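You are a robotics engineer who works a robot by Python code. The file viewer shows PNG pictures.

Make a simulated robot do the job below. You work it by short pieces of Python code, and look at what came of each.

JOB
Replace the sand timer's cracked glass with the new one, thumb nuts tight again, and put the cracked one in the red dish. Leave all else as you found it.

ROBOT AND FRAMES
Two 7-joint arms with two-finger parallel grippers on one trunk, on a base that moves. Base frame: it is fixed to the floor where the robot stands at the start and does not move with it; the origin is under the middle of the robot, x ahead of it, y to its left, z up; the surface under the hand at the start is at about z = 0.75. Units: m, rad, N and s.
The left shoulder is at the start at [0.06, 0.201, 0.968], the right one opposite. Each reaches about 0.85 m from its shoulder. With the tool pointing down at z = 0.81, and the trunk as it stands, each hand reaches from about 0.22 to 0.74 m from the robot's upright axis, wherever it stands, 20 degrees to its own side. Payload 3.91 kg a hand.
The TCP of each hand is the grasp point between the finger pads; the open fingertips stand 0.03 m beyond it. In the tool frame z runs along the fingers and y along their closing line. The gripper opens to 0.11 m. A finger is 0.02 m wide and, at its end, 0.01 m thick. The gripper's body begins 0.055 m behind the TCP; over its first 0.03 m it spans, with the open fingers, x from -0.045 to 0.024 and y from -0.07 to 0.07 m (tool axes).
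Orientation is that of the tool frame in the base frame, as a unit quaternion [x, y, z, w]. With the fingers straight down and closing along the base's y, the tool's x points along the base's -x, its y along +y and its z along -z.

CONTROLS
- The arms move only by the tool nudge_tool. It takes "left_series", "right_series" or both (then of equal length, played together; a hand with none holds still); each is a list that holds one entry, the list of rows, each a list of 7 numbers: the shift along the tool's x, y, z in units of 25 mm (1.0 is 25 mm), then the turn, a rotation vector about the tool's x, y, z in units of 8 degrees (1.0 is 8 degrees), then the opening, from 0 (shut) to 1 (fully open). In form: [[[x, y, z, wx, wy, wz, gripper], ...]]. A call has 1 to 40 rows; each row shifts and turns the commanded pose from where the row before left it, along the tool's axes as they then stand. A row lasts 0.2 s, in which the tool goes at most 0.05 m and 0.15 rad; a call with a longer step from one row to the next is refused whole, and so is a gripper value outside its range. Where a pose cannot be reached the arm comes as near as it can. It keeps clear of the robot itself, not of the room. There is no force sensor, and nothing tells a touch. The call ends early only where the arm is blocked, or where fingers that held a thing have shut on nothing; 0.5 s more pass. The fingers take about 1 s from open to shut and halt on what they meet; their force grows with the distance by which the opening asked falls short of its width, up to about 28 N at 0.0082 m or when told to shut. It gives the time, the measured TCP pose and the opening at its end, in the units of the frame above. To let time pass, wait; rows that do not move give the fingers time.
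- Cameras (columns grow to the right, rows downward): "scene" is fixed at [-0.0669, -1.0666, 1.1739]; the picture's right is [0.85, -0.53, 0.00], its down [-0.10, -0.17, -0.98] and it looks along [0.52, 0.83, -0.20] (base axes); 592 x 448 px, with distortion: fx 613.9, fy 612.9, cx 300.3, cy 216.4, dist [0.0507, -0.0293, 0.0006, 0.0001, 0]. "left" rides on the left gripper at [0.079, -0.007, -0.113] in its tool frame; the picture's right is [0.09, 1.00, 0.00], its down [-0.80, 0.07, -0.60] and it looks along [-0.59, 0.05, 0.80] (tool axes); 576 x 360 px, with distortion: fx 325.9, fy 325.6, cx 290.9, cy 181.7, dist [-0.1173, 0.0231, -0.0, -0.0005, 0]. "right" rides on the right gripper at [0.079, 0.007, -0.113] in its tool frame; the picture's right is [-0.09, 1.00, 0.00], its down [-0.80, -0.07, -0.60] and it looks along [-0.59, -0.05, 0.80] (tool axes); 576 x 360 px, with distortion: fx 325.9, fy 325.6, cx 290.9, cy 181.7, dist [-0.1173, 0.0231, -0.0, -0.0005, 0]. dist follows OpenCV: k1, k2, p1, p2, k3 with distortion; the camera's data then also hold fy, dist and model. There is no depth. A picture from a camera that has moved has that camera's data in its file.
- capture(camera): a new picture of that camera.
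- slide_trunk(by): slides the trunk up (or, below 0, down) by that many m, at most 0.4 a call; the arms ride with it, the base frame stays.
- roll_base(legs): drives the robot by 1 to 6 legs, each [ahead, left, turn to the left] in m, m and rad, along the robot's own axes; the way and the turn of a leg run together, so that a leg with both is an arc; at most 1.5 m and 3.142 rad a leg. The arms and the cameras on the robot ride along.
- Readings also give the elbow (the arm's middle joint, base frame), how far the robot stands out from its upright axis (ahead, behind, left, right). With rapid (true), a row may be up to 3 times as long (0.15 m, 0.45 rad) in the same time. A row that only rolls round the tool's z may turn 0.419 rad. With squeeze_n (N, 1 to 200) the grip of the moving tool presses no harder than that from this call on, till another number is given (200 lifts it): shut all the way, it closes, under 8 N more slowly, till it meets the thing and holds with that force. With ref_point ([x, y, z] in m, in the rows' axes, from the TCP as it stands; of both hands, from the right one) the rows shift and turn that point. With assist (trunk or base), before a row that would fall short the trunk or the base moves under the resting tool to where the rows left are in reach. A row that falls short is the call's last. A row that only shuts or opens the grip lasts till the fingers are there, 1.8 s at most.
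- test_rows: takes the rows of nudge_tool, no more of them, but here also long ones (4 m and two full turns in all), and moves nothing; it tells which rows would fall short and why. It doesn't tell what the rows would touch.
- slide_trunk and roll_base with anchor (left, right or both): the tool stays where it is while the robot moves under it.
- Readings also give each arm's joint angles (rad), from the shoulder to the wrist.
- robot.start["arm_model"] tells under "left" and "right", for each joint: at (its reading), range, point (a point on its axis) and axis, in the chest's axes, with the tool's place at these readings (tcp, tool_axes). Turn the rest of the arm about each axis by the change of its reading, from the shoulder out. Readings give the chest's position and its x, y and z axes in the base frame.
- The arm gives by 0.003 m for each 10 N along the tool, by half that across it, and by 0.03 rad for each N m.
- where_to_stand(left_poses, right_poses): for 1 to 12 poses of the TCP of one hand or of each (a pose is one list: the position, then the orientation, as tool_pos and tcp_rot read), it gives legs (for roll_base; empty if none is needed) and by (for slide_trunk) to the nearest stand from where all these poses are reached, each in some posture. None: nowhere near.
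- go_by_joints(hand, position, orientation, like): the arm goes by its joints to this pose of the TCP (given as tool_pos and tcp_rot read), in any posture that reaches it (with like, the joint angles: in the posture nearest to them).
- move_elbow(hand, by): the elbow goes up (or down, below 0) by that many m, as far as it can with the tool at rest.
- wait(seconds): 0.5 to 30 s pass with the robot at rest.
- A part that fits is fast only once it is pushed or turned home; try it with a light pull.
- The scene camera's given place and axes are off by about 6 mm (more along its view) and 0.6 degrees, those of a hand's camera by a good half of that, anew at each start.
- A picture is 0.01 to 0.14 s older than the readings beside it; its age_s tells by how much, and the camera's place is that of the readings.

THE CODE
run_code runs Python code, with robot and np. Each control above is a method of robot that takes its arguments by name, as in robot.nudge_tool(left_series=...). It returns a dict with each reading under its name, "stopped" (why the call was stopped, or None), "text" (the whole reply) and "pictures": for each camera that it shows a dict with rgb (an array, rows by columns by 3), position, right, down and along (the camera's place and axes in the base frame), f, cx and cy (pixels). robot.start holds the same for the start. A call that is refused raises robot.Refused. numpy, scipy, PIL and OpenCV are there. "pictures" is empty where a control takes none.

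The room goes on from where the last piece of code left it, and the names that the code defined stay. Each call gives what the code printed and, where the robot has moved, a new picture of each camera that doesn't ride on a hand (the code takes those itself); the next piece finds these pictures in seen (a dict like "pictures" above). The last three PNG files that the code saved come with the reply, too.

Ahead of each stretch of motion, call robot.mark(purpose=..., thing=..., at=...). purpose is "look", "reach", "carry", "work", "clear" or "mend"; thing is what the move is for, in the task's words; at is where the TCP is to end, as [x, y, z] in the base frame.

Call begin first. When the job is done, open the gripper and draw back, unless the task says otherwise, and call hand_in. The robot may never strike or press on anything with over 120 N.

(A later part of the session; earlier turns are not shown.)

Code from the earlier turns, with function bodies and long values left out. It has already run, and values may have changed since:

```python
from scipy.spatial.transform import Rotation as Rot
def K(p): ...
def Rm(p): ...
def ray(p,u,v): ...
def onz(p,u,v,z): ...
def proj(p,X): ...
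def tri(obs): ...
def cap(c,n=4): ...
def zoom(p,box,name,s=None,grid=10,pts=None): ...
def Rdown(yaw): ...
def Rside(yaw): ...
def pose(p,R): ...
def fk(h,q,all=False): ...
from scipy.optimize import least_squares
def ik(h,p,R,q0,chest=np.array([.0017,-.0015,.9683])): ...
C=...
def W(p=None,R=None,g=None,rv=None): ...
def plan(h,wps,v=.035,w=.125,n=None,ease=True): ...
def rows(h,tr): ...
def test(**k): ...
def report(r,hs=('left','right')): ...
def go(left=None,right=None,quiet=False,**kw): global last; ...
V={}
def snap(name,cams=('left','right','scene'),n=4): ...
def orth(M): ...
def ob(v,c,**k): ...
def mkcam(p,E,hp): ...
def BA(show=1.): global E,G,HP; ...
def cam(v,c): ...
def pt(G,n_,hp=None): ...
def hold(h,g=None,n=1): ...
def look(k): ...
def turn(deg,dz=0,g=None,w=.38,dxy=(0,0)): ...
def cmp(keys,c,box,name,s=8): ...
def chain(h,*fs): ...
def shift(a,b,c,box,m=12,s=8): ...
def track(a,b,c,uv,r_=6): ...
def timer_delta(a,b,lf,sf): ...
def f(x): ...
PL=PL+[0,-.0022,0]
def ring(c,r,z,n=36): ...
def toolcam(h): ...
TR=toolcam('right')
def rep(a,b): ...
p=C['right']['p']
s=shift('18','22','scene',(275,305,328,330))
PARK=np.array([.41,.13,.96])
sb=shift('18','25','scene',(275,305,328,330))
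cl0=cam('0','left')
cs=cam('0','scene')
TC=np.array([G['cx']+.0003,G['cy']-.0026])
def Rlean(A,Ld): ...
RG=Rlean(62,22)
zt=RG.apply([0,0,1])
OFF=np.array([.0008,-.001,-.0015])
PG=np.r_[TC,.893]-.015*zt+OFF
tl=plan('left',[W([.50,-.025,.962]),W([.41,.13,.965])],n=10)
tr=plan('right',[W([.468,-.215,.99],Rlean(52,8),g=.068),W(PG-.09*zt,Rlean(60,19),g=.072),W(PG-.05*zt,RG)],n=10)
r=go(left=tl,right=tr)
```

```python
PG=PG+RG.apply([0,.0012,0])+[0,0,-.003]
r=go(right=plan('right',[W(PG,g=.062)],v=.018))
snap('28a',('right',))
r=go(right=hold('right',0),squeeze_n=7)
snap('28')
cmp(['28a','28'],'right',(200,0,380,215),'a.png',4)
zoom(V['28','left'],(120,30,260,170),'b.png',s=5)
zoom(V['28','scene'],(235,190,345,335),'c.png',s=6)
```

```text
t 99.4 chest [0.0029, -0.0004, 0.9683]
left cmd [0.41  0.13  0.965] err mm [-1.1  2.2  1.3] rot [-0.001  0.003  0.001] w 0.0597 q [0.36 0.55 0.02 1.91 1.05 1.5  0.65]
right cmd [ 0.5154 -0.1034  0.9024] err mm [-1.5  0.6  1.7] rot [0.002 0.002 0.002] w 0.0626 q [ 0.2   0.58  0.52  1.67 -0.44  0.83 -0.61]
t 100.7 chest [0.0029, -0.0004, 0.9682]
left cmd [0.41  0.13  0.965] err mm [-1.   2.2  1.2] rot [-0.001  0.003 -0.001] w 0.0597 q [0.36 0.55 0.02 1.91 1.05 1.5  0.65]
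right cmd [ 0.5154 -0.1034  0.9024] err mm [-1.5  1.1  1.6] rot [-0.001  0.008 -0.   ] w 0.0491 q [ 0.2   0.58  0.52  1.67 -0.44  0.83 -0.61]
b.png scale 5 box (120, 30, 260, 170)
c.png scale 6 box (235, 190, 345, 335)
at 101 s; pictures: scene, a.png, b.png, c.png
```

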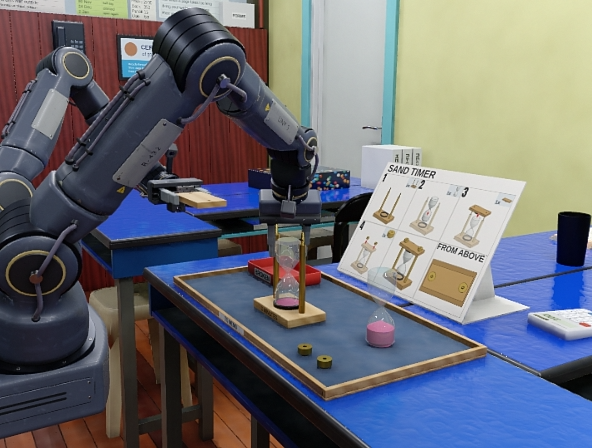

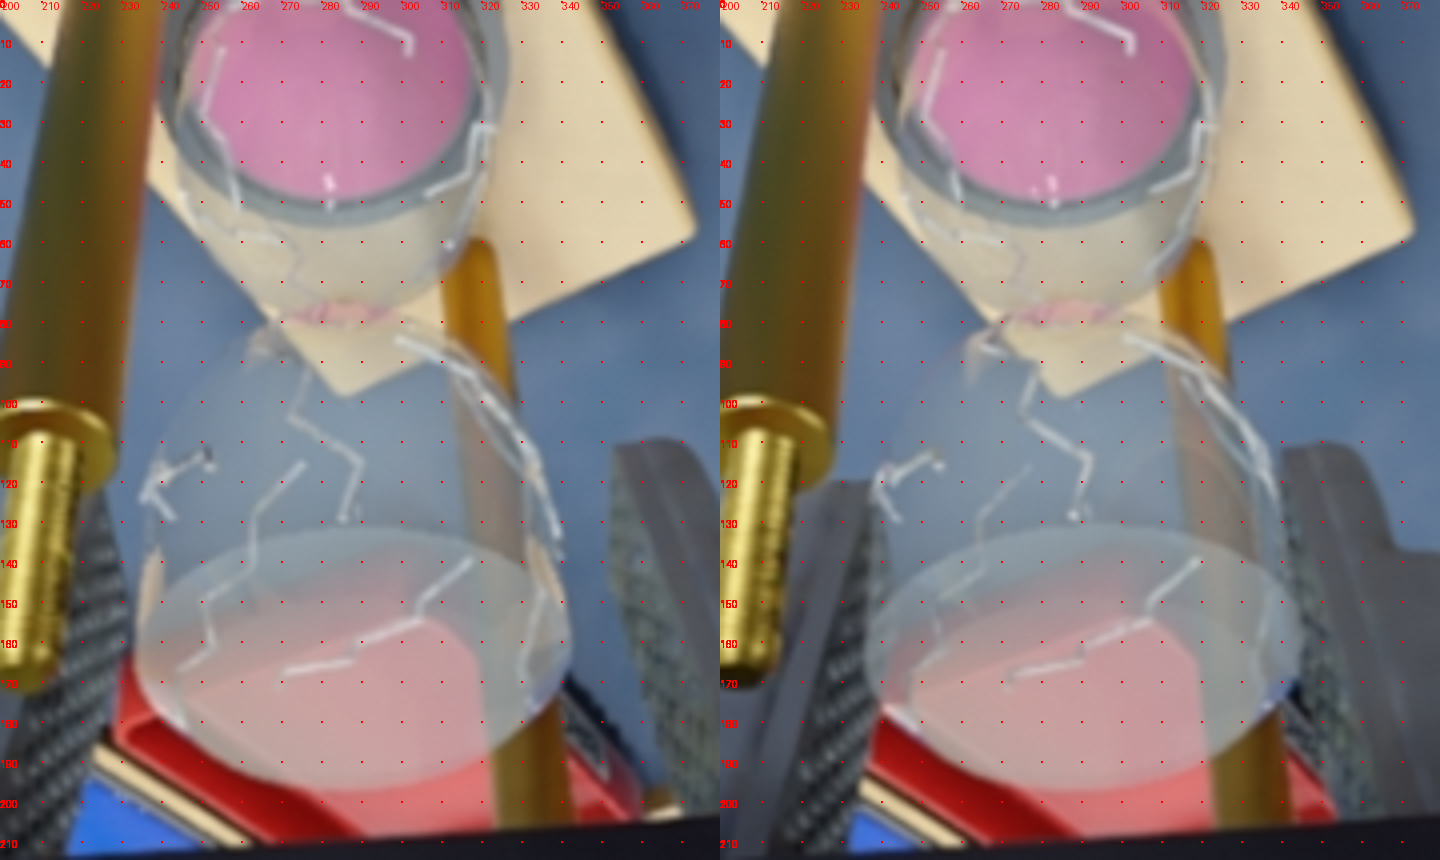

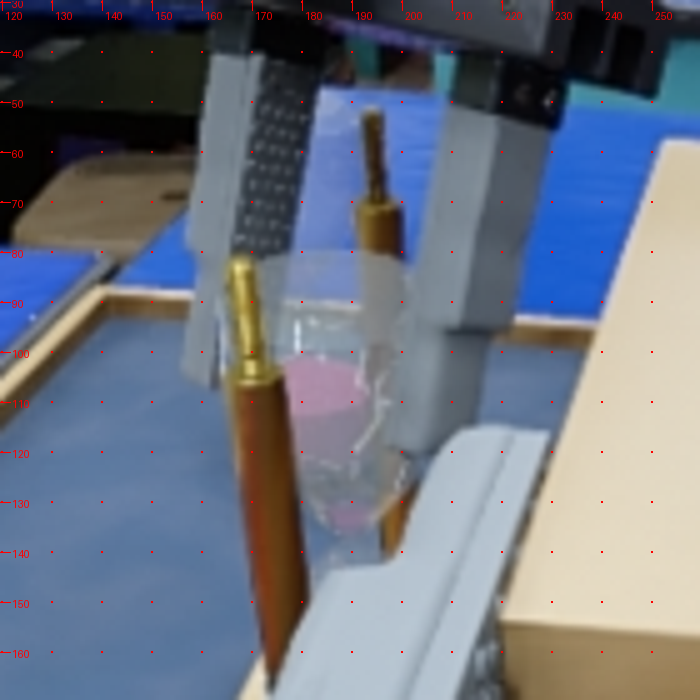

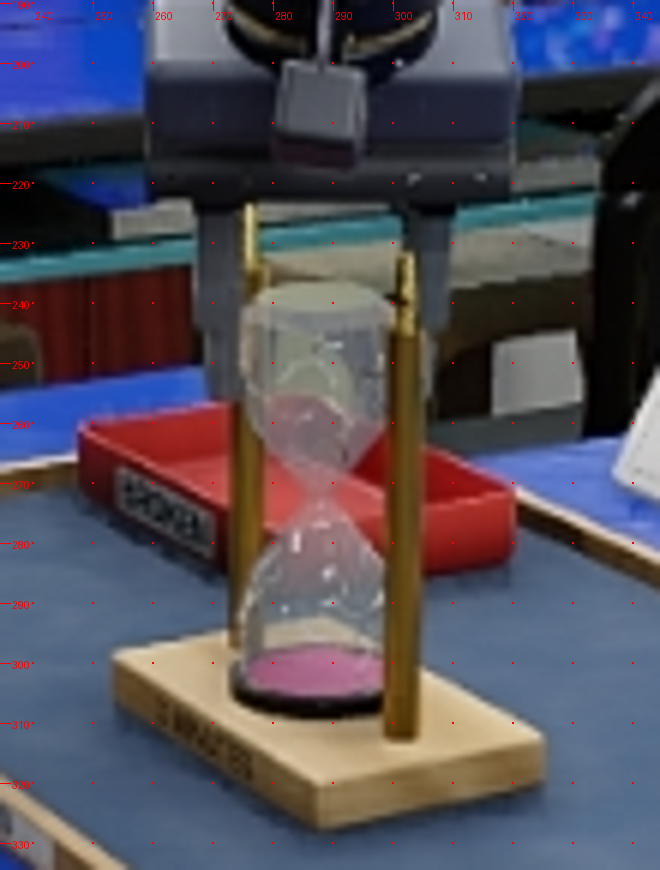

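```python
PD=PG+np.r_[np.array([.635,.115])-TC,-.014]
robot.mark(purpose='carry',thing='cracked glass',at=list(map(float,PD)))
r=go(right=plan('right',[W(PG+[0,0,.014])],n=3),quiet=True)
snap('29');sb=shift('27','29','scene',(275,310,328,330));print(sb,r['right_grip_width'],shift('28','29','right',(250,0,315,55)))
assert abs(sb[1])<.6
tr=plan('right',[W(PG+[.012,0,.05]),W(PG+[.062,.012,.062]),W(PG+[.108,.10,.055]),W(PD+[0,-.008,.05]),W(PD+[0,0,.006])],v=.028)
test(right=tr)
r=go(right=tr)
snap('30')
print(shift('28','30','right',(250,0,315,55)))
zoom(V['30','right'],(0,0,576,360),'a.png',grid=20)
zoom(V['30','left'],(0,0,576,360),'b.png',grid=20)
zoom(V['30','scene'],(235,180,345,335),'c.png',s=7)
```

```text
(0.0, 0.0, 1.0) 0.0491 (0.0, 0.0, 0.61)
every row is in reach
t 105.2 chest [0.0025, 0.0013, 0.9682]
left cmd [0.41  0.13  0.965] err mm [-1.3  2.4 -0.3] rot [-0.004  0.002  0.   ] w 0.0597 q [0.36 0.55 0.02 1.91 1.05 1.5  0.65]
right cmd [0.6321 0.1096 0.8944] err mm [-0.2  3.7  2.6] rot [ 0.001 -0.003  0.001] w 0.0491 q [-0.31  1.17  0.44  0.8  -0.55  1.1  -0.43]
(0.0, 0.25, 0.59)
a.png scale 2 box (0, 0, 576, 360)
b.png scale 2 box (0, 0, 576, 360)
c.png scale 7 box (235, 180, 345, 335)
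at 105 s; pictures: scene, a.png, b.png, c.png
```

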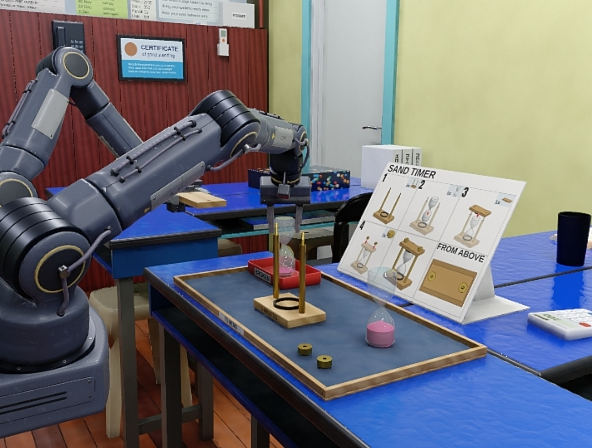

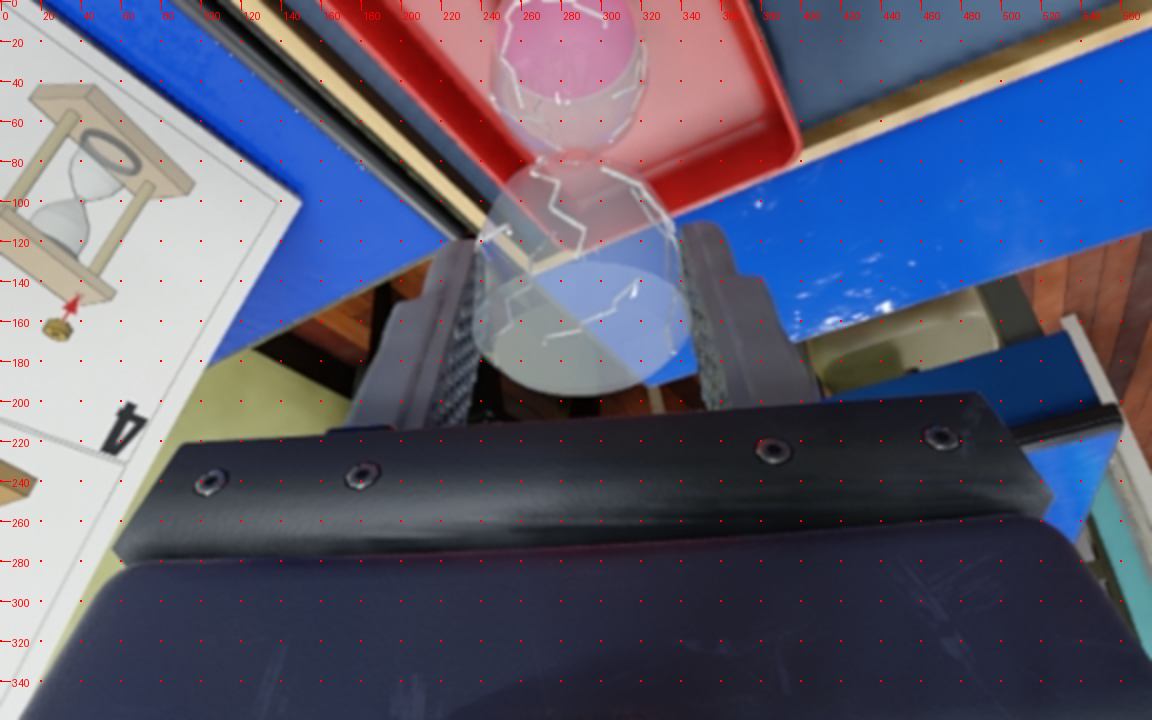

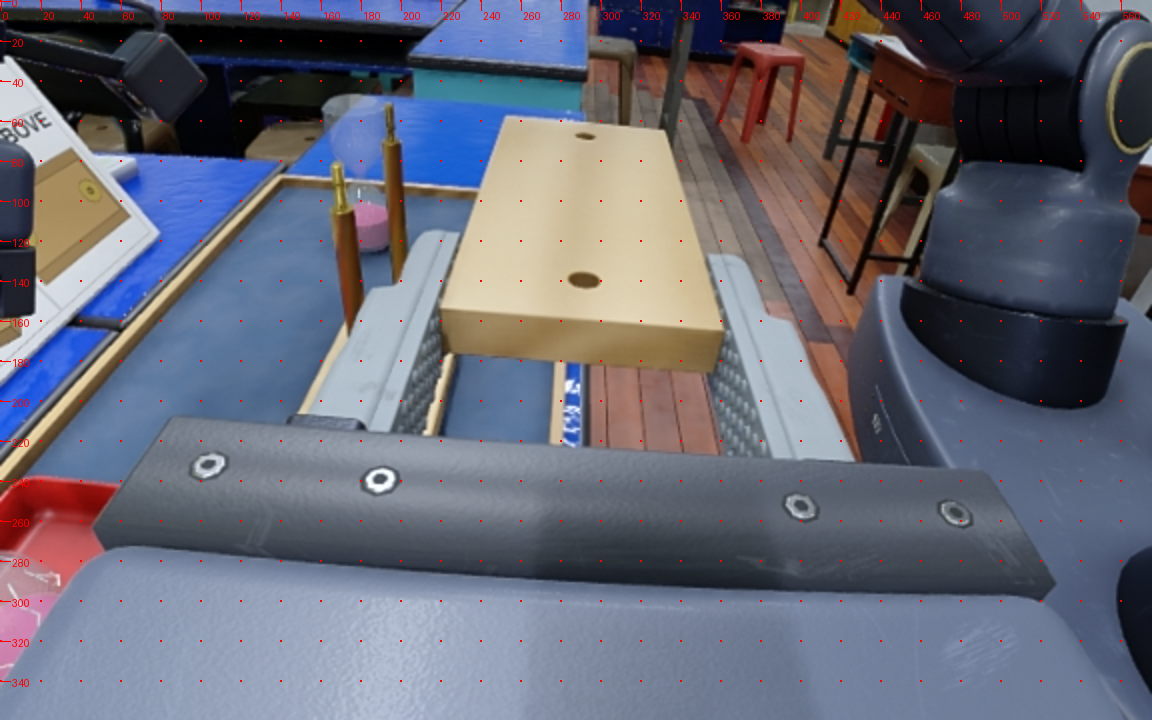

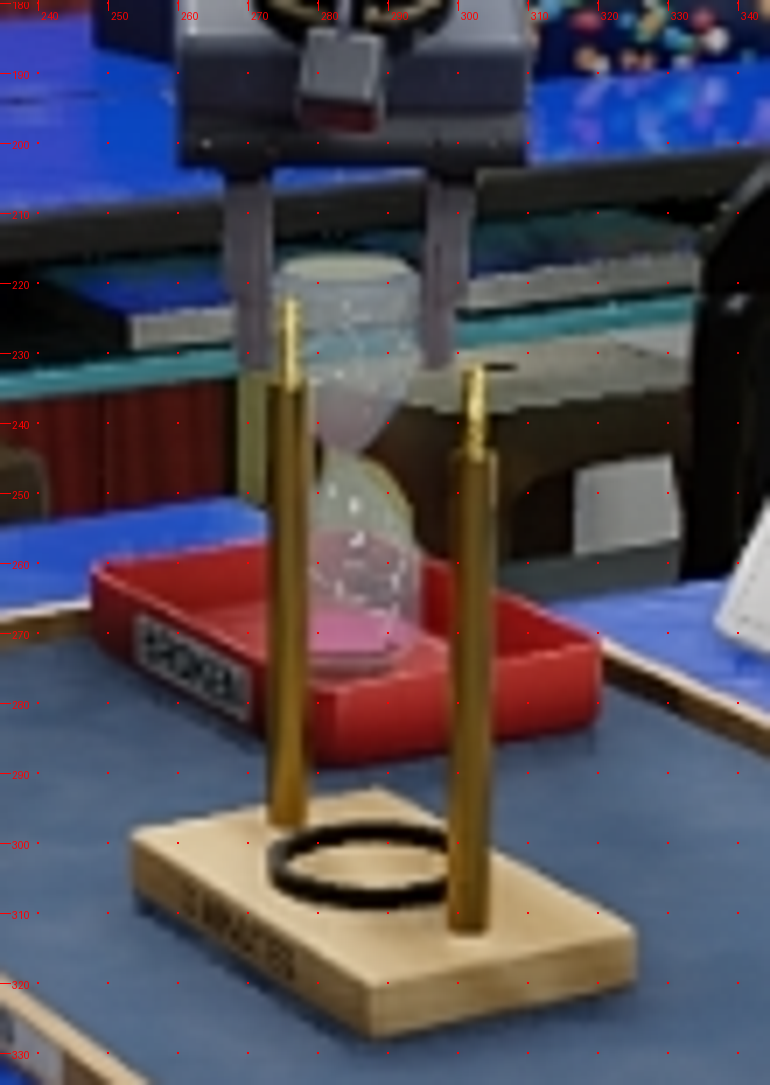

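```python
r=go(right=plan('right',[W(PD+[0,0,-.002])],n=3))
snap('31')
print('glass in hand',shift('30','31','right',(240,128,340,200)),'dish',shift('30','31','right',(370,55,410,95)),'scene',shift('30','31','scene',(260,180,312,205)),shift('30','31','scene',(279,214,294,226)))
X=np.array([.635,.115,.9]);print(proj(cs,X-[0,0,.008])-proj(cs,X))
X=np.array([.583,.2,.783]);print(proj(cam('31','right'),X)-proj(cam('30','right'),X))
cmp(['30','31'],'scene',(255,200,325,295),'c.png',10)
cmp(['30','31'],'left',(0,230,70,350),'a.png',7)
```

```text
t 106.1 chest [0.0025, 0.0013, 0.9682]
left cmd [0.41  0.13  0.965] err mm [-1.2  2.3 -0.3] rot [-0.002  0.002  0.002] w 0.0597 q [0.36 0.55 0.02 1.91 1.05 1.5  0.65]
right cmd [0.6321 0.1096 0.8864] err mm [-1.1  2.6  2.6] rot [-0.001  0.     0.003] w 0.0491 q [-0.3   1.18  0.44  0.82 -0.55  1.08 -0.43]
glass in hand (-0.25, 0.625, 0.91) dish (2.375, 8.25, 0.99) scene (0.0, 4.25, 0.93) (0.25, 3.875, 0.92)
[[-0.0137  3.4184]]
[[2.4463 7.1634]]
at 106 s; pictures: scene, c.png, a.png
```

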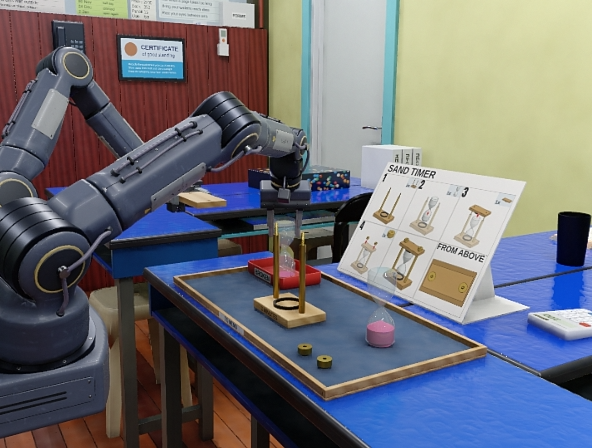

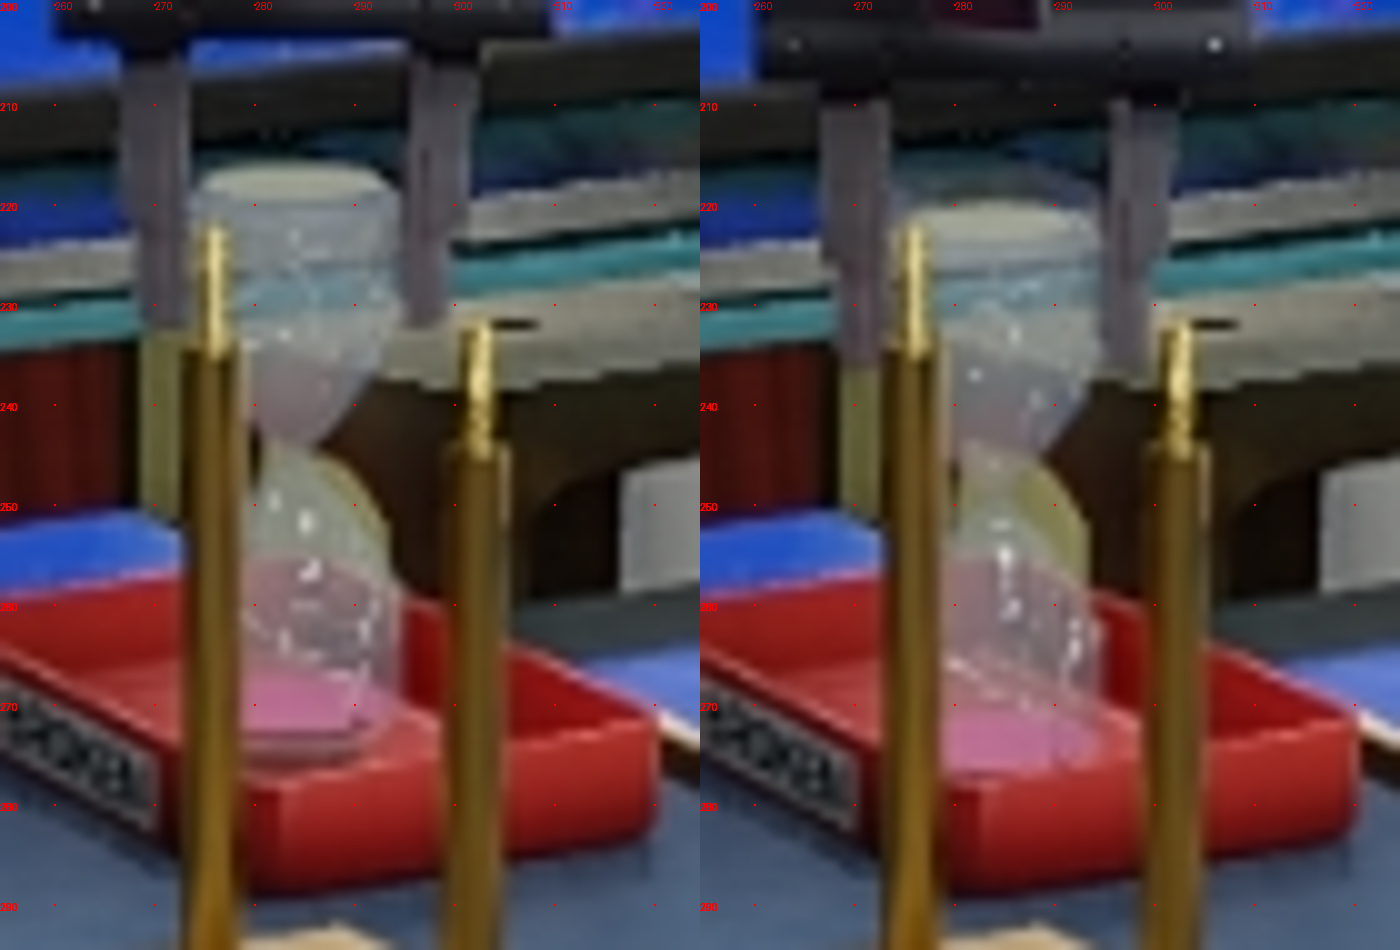

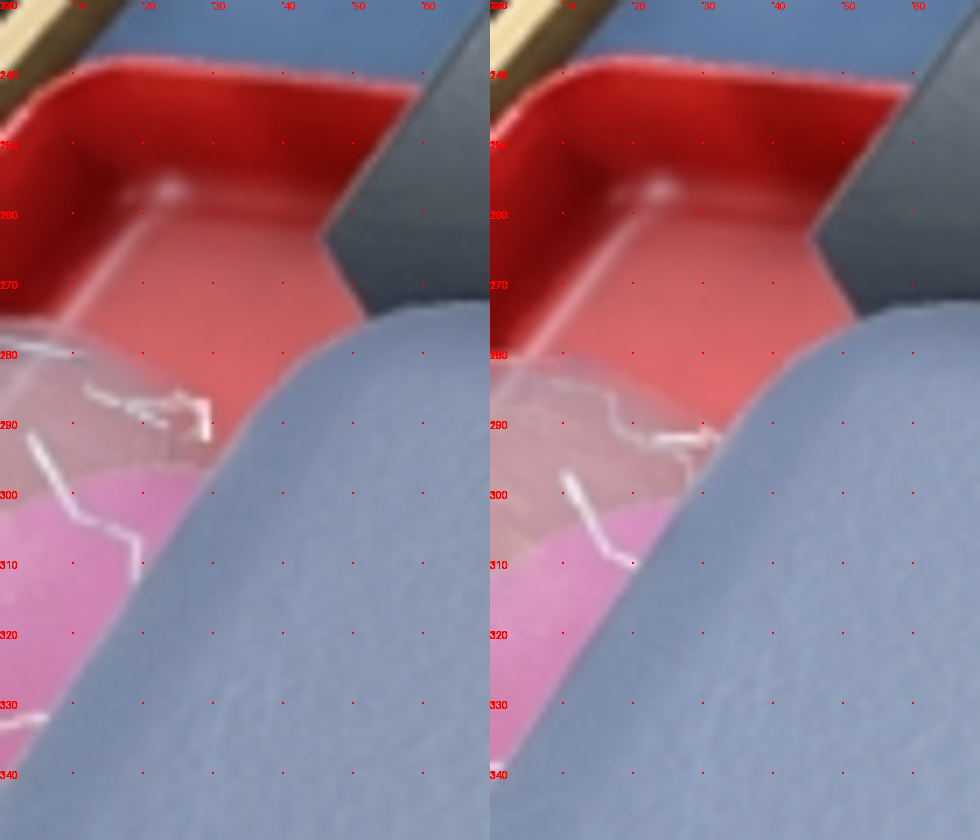

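```python
robot.mark(purpose='clear',thing='cracked glass',at=list(map(float,C['right']['p']-.06*zt)))
r=go(right=hold('right',.072),quiet=True)
snap('32');print(shift('31','32','scene',(279,218,294,230)),r['right_grip_width'])
PN=np.array([G['gx']+.001,G['gy']-.001,.887]);RN=Rdown(np.radians(62))
robot.mark(purpose='reach',thing='new glass',at=list(map(float,PN)))
p=C['right']['p']
tr=plan('right',[W(p-.055*zt),W([.612,.0,.985],Rlean(62,16)),W([.595,-.2,.98],Rlean(62,4)),W(PN+[0.001,.008,.065],RN),W(PN+[0,0,.045])],v=.035)
test(right=tr)
r=go(right=tr)
snap('33')
gc=PN[:2]
zoom(V['33','right'],(200,0,380,180),'a.png',pts=proj(cam('33','right'),np.vstack([ring(gc,.0247,.8815),ring(gc,.0232,G['gzs']-.002),ring(gc,.0247,.761)])))
zoom(V['33','scene'],(235,180,425,375),'c.png',s=5)
```

```text
(0.5, 0.25, 0.98) 0.0723
every row is in reach
t 110.4 chest [0.0022, -0.0012, 0.9667]
left cmd [0.41  0.13  0.965] err mm [-0.3  1.6  0. ] rot [0.    0.002 0.   ] w 0.0597 q [0.36 0.55 0.02 1.91 1.05 1.5  0.65]
right cmd [ 0.584  -0.2966  0.932 ] err mm [0.5 2.5 3.6] rot [-0.001  0.002  0.003] w 0.0723 q [ 0.25  0.72  0.37  1.08 -0.6   1.42 -0.94]
a.png scale 6 box (200, 0, 380, 180)
c.png scale 5 box (235, 180, 425, 375)
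at 110 s; pictures: scene, a.png, c.png
```

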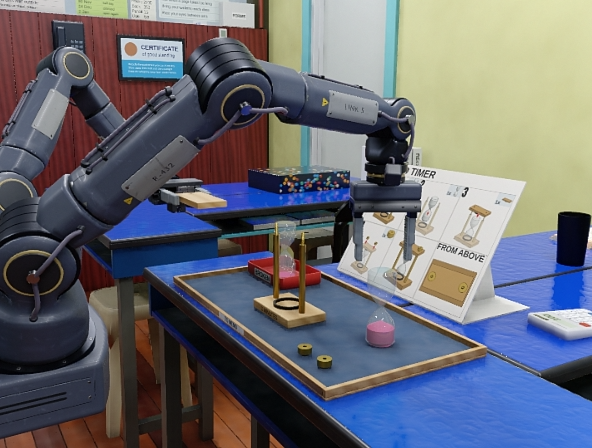

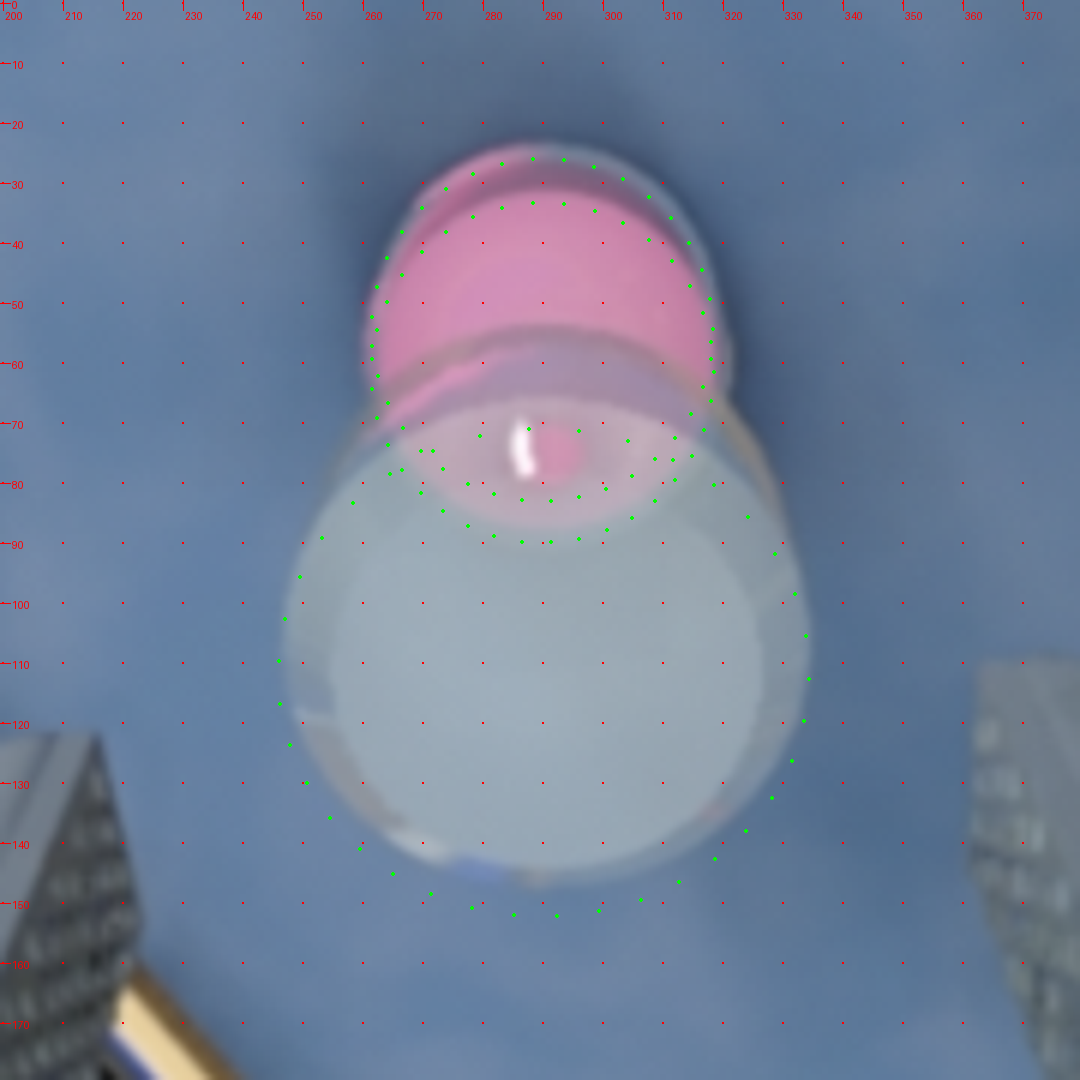

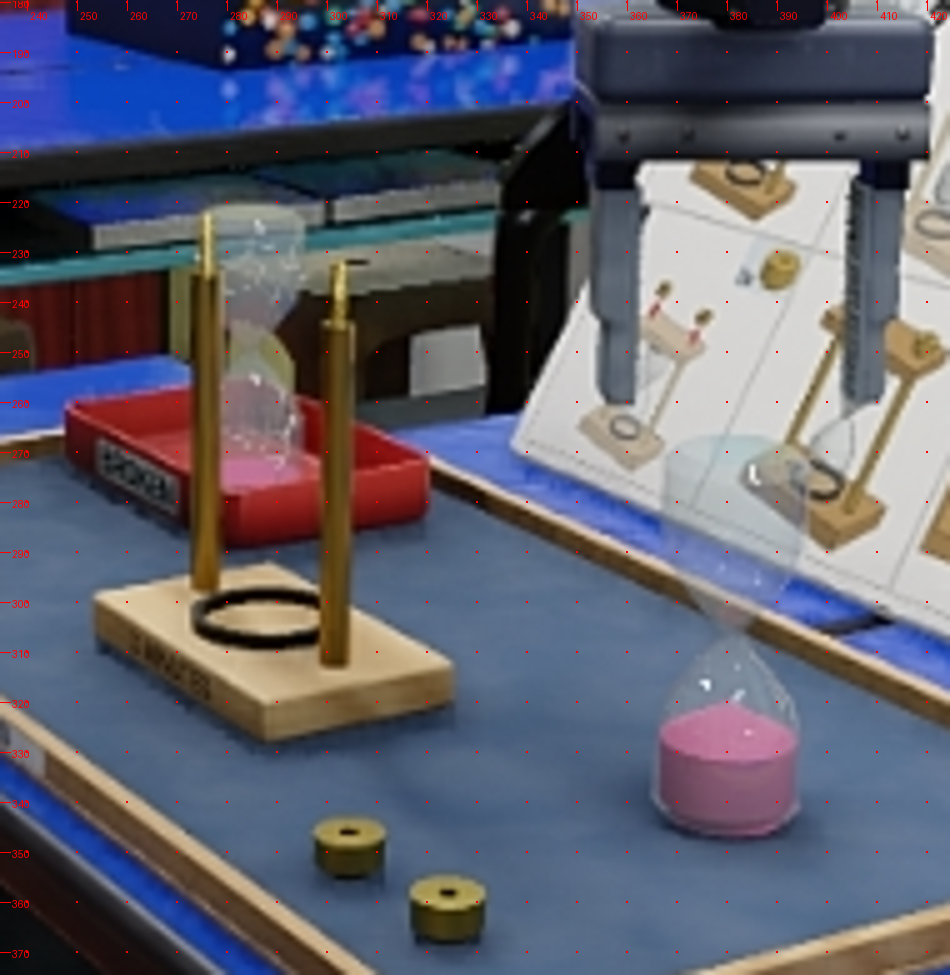

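```python
PN=PN+RN.apply([.002,.0003,0])+[0,0,-.001]
r=go(right=plan('right',[W(PN,g=.06)],v=.018),quiet=True)
snap('34a',('right','scene'))
r=go(right=hold('right',0),squeeze_n=7.5)
snap('34')
PI=np.r_[TC+OFF[:2],PN[2]+.0175]
robot.mark(purpose='carry',thing='new glass',at=list(map(float,PI)))
print(shift('34a','34','right',(255,40,325,80)),shift('34a','34','scene',(362,315,398,350)))
cmp(['34a','34'],'right',(200,0,380,215),'a.png',4)
cmp(['34a','34'],'scene',(345,235,420,360),'c.png',7)
```

```text
t 112.8 chest [0.002, -0.0011, 0.9667]
left cmd [0.41  0.13  0.965] err mm [-0.4  1.6  0.2] rot [-0.002  0.002  0.002] w 0.0597 q [0.36 0.55 0.02 1.91 1.05 1.5  0.65]
right cmd [ 0.5828 -0.2983  0.886 ] err mm [-1.5  2.5  2.9] rot [-0.001 -0.003  0.005] w 0.0492 q [ 0.28  0.75  0.35  1.17 -0.62  1.29 -0.92]
(-0.25, -0.25, 0.98) (0.0, -0.125, 0.98)
at 113 s; pictures: scene, a.png, c.png
```

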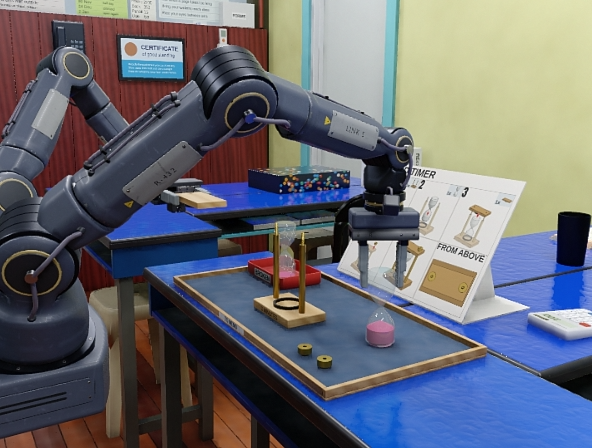

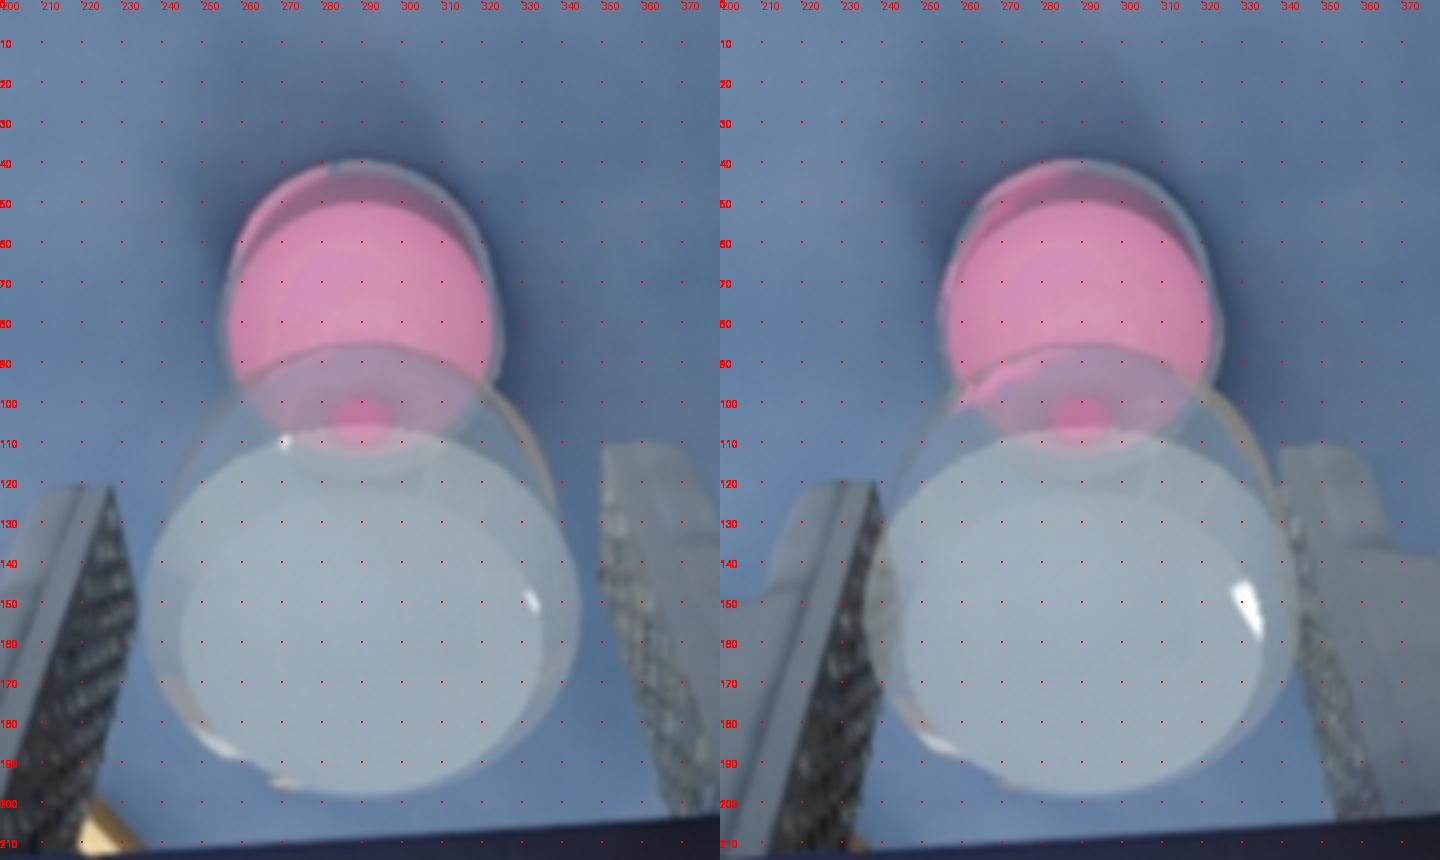

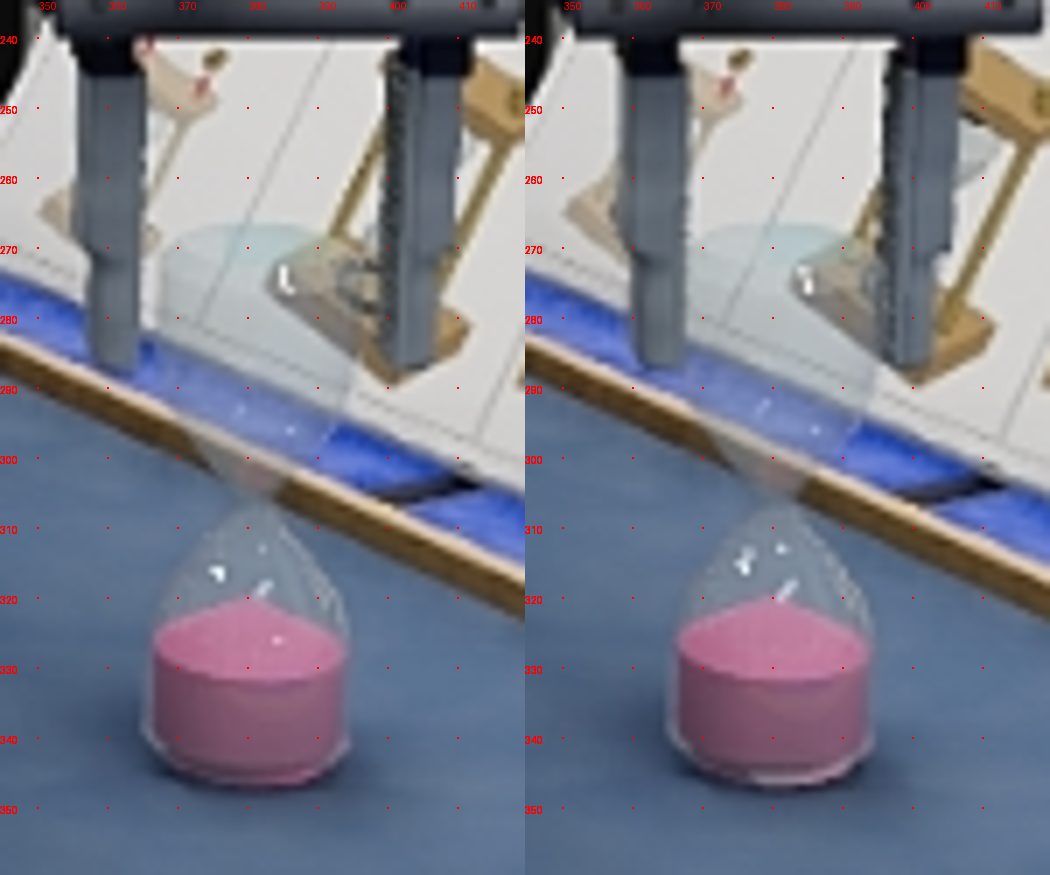

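```python
PI=np.r_[TC+[.0008,-.0015],PN[2]+.0175]
tr=plan('right',[W(PN+[.003,.012,.035]),W([.595,-.19,.932]),W([.583,-.115,.932]),W([.548,-.1,.928]),W(PI+[0,0,.011])],v=.026)
r=go(right=tr)
snap('35')
print(shift('34','35','right',(265,48,312,115)))
zoom(V['35','right'],(200,0,380,180),'a.png')
zoom(V['35','scene'],(245,215,335,335),'c.png')
zoom(V['35','left'],(120,30,260,170),'b.png',s=5)
```

```text
t 115.9 chest [0.0022, -0.0008, 0.9663]
left cmd [0.41  0.13  0.965] err mm [-0.1  2.   0. ] rot [-0.001  0.003  0.001] w 0.0597 q [0.36 0.55 0.02 1.91 1.05 1.5  0.65]
right cmd [ 0.5191 -0.0995  0.9145] err mm [-0.1  1.4  2. ] rot [-0.001 -0.003  0.005] w 0.0488 q [-0.07  0.7   0.39  1.42 -0.6   1.26 -0.45]
(0.375, 0.25, 0.72)
a.png scale 6 box (200, 0, 380, 180)
c.png scale 10 box (245, 215, 335, 335)
b.png scale 5 box (120, 30, 260, 170)
at 116 s; pictures: scene, a.png, c.png, b.png
```

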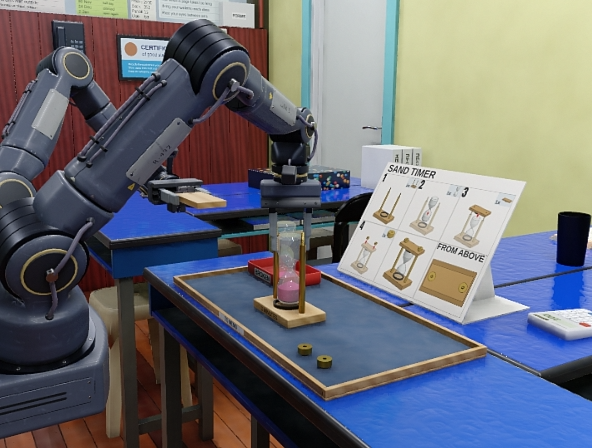

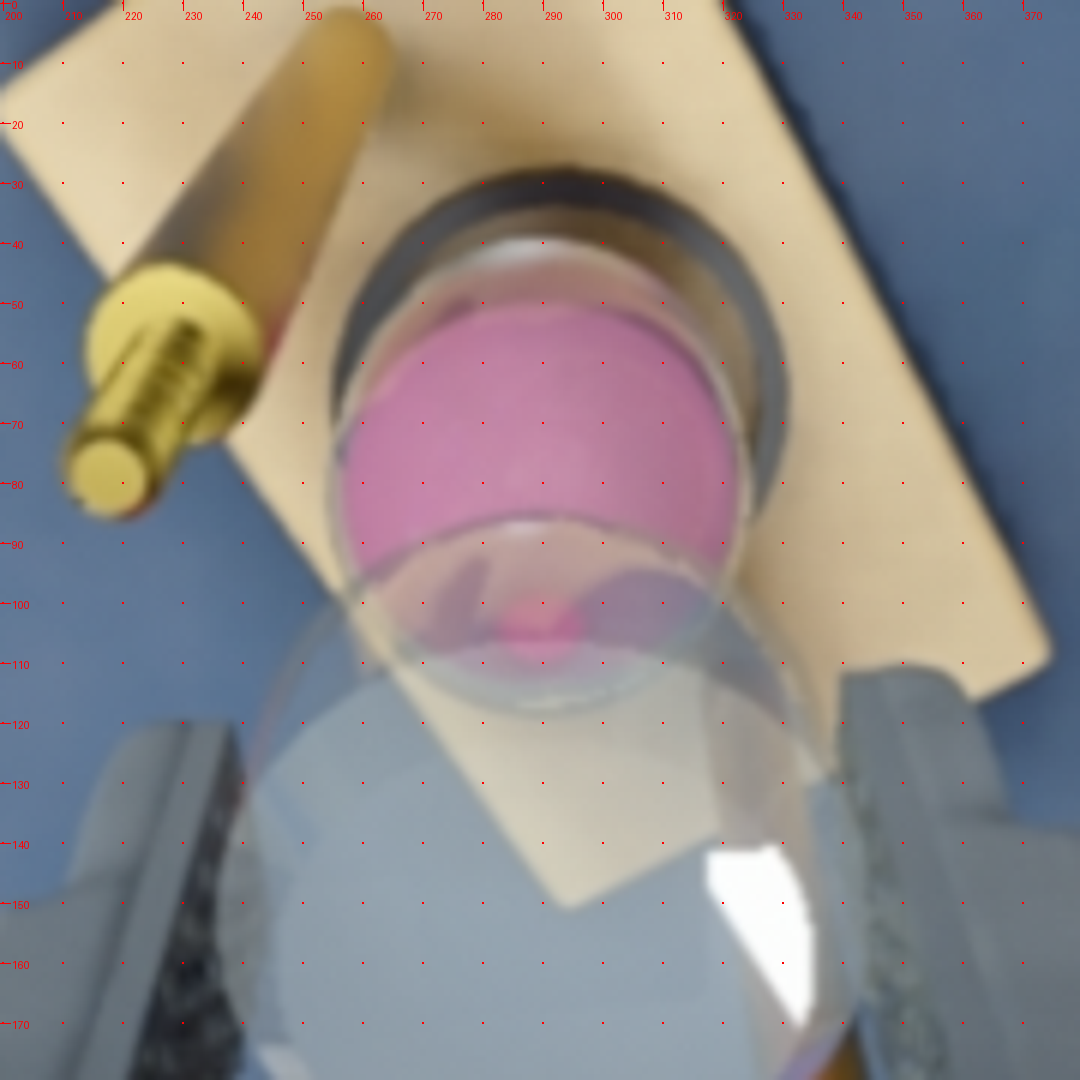

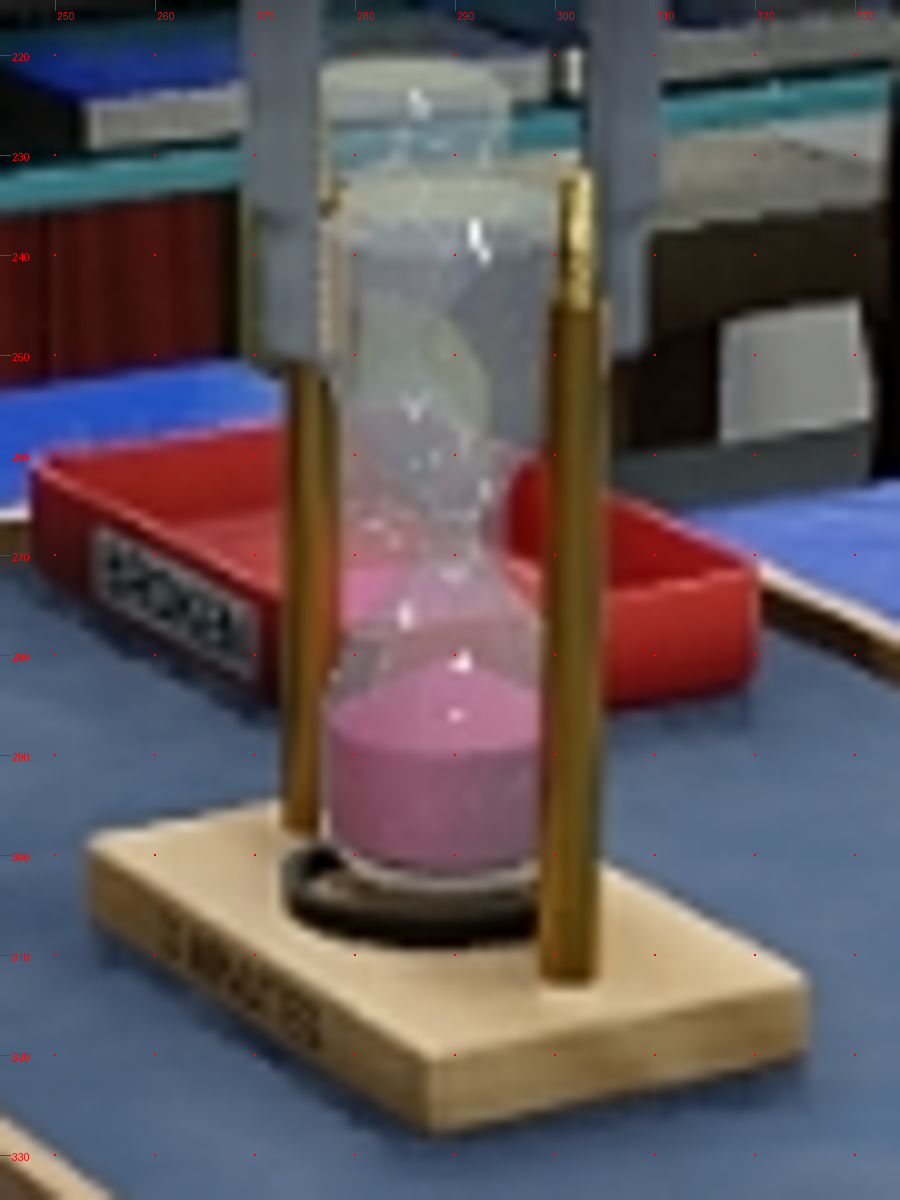

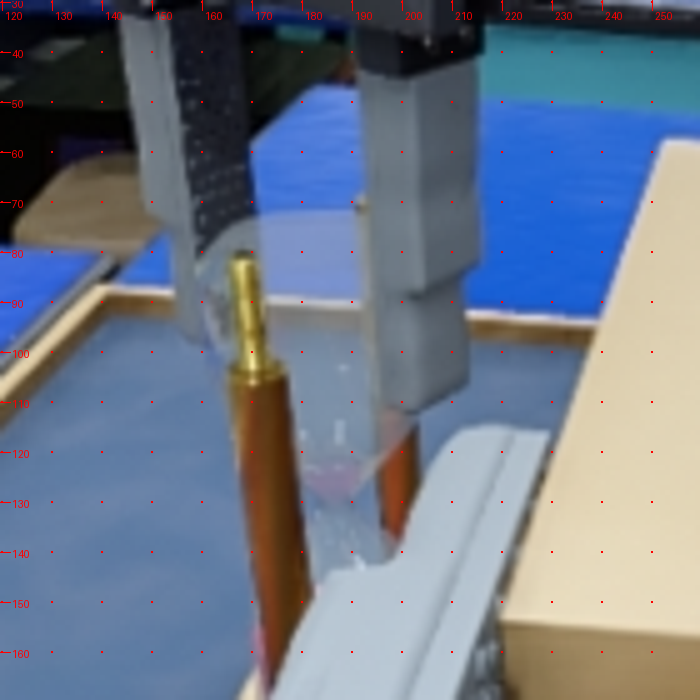

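```python
def circ(c,uvs,z,r=None):
    X=np.array([onz(c,u,v,z)[:2] for u,v in uvs])
    s=least_squares(lambda x:np.linalg.norm(X-x[:2],axis=1)-(r or x[2]),np.r_[X.mean(0),.025]);return s.x
print('sand',circ(TR,[(256.8,81),(322.6,80),(289,49.8),(289.5,113.5)],.1045))
print('top',circ(TR,[(235.6,152),(344.6,151),(289,106.3),(290,198.2)],.0055))
print('ring outer',circ(TR,[(293,27),(331.2,66),(254.7,66)],.139))
print('ring inner',circ(TR,[(294,35),(325.5,65),(310,39.5),(273,42.5),(266,50)],.136))
a,b,c=[onz(TR,u,v,.141) for u,v in [(294,151.7),(375.5,109),(198.3,15.5)]]
print((b+c)/2,np.linalg.norm(a-b),np.linalg.norm(a-c))
print('stud',onz(TR,217.5,79,-.014),'post foot',onz(TR,257.5,8,.141))
```

```text
sand [-0.0012 -0.0003  0.023 ]
top [ 0.0006 -0.      0.0241]
ring outer [-0.0003  0.0024  0.0301]
ring inner [-0.0005  0.0027  0.025 ]
[0.0009 0.0031 0.141 ] 0.08194710074509452 0.13794610035638852
stud [ 0.0447 -0.0199 -0.014 ] post foot [ 0.0448 -0.0197  0.141 ]
at 116 s; pictures: none, as the robot has not moved
```

```python
PI=PI+RN.apply([.0008,.003,0])
r=go(right=plan('right',[W(PI+[0,0,.006]),W(PI+[0,0,-.001])],n=5))
snap('36')
print('in hand',shift('35','36','right',(265,48,312,115)),'base',shift('35','36','scene',(275,310,328,330)),'glass',shift('35','36','scene',(279,279,297,296)))
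zoom(V['36','right'],(200,0,380,180),'a.png')
cmp(['27','36'],'scene',(245,215,335,335),'c.png',9)
cmp(['27','36'],'left',(145,45,225,150),'b.png',9)
```

```text
t 117.1 chest [0.0019, -0.0008, 0.9665]
left cmd [0.41  0.13  0.965] err mm [-0.4  1.9  0.1] rot [0.001 0.003 0.003] w 0.0597 q [0.36 0.55 0.02 1.91 1.05 1.5  0.65]
right cmd [ 0.5161 -0.0988  0.9025] err mm [-0.8  1.3  4.8] rot [-0.001 -0.003  0.002] w 0.0488 q [-0.07  0.7   0.38  1.45 -0.61  1.24 -0.44]
in hand (-0.625, 0.0, 0.96) base (0.0, 0.0, 1.0) glass (-2.0, 4.125, 0.95)
a.png scale 6 box (200, 0, 380, 180)
at 117 s; pictures: scene, a.png, c.png, b.png
```

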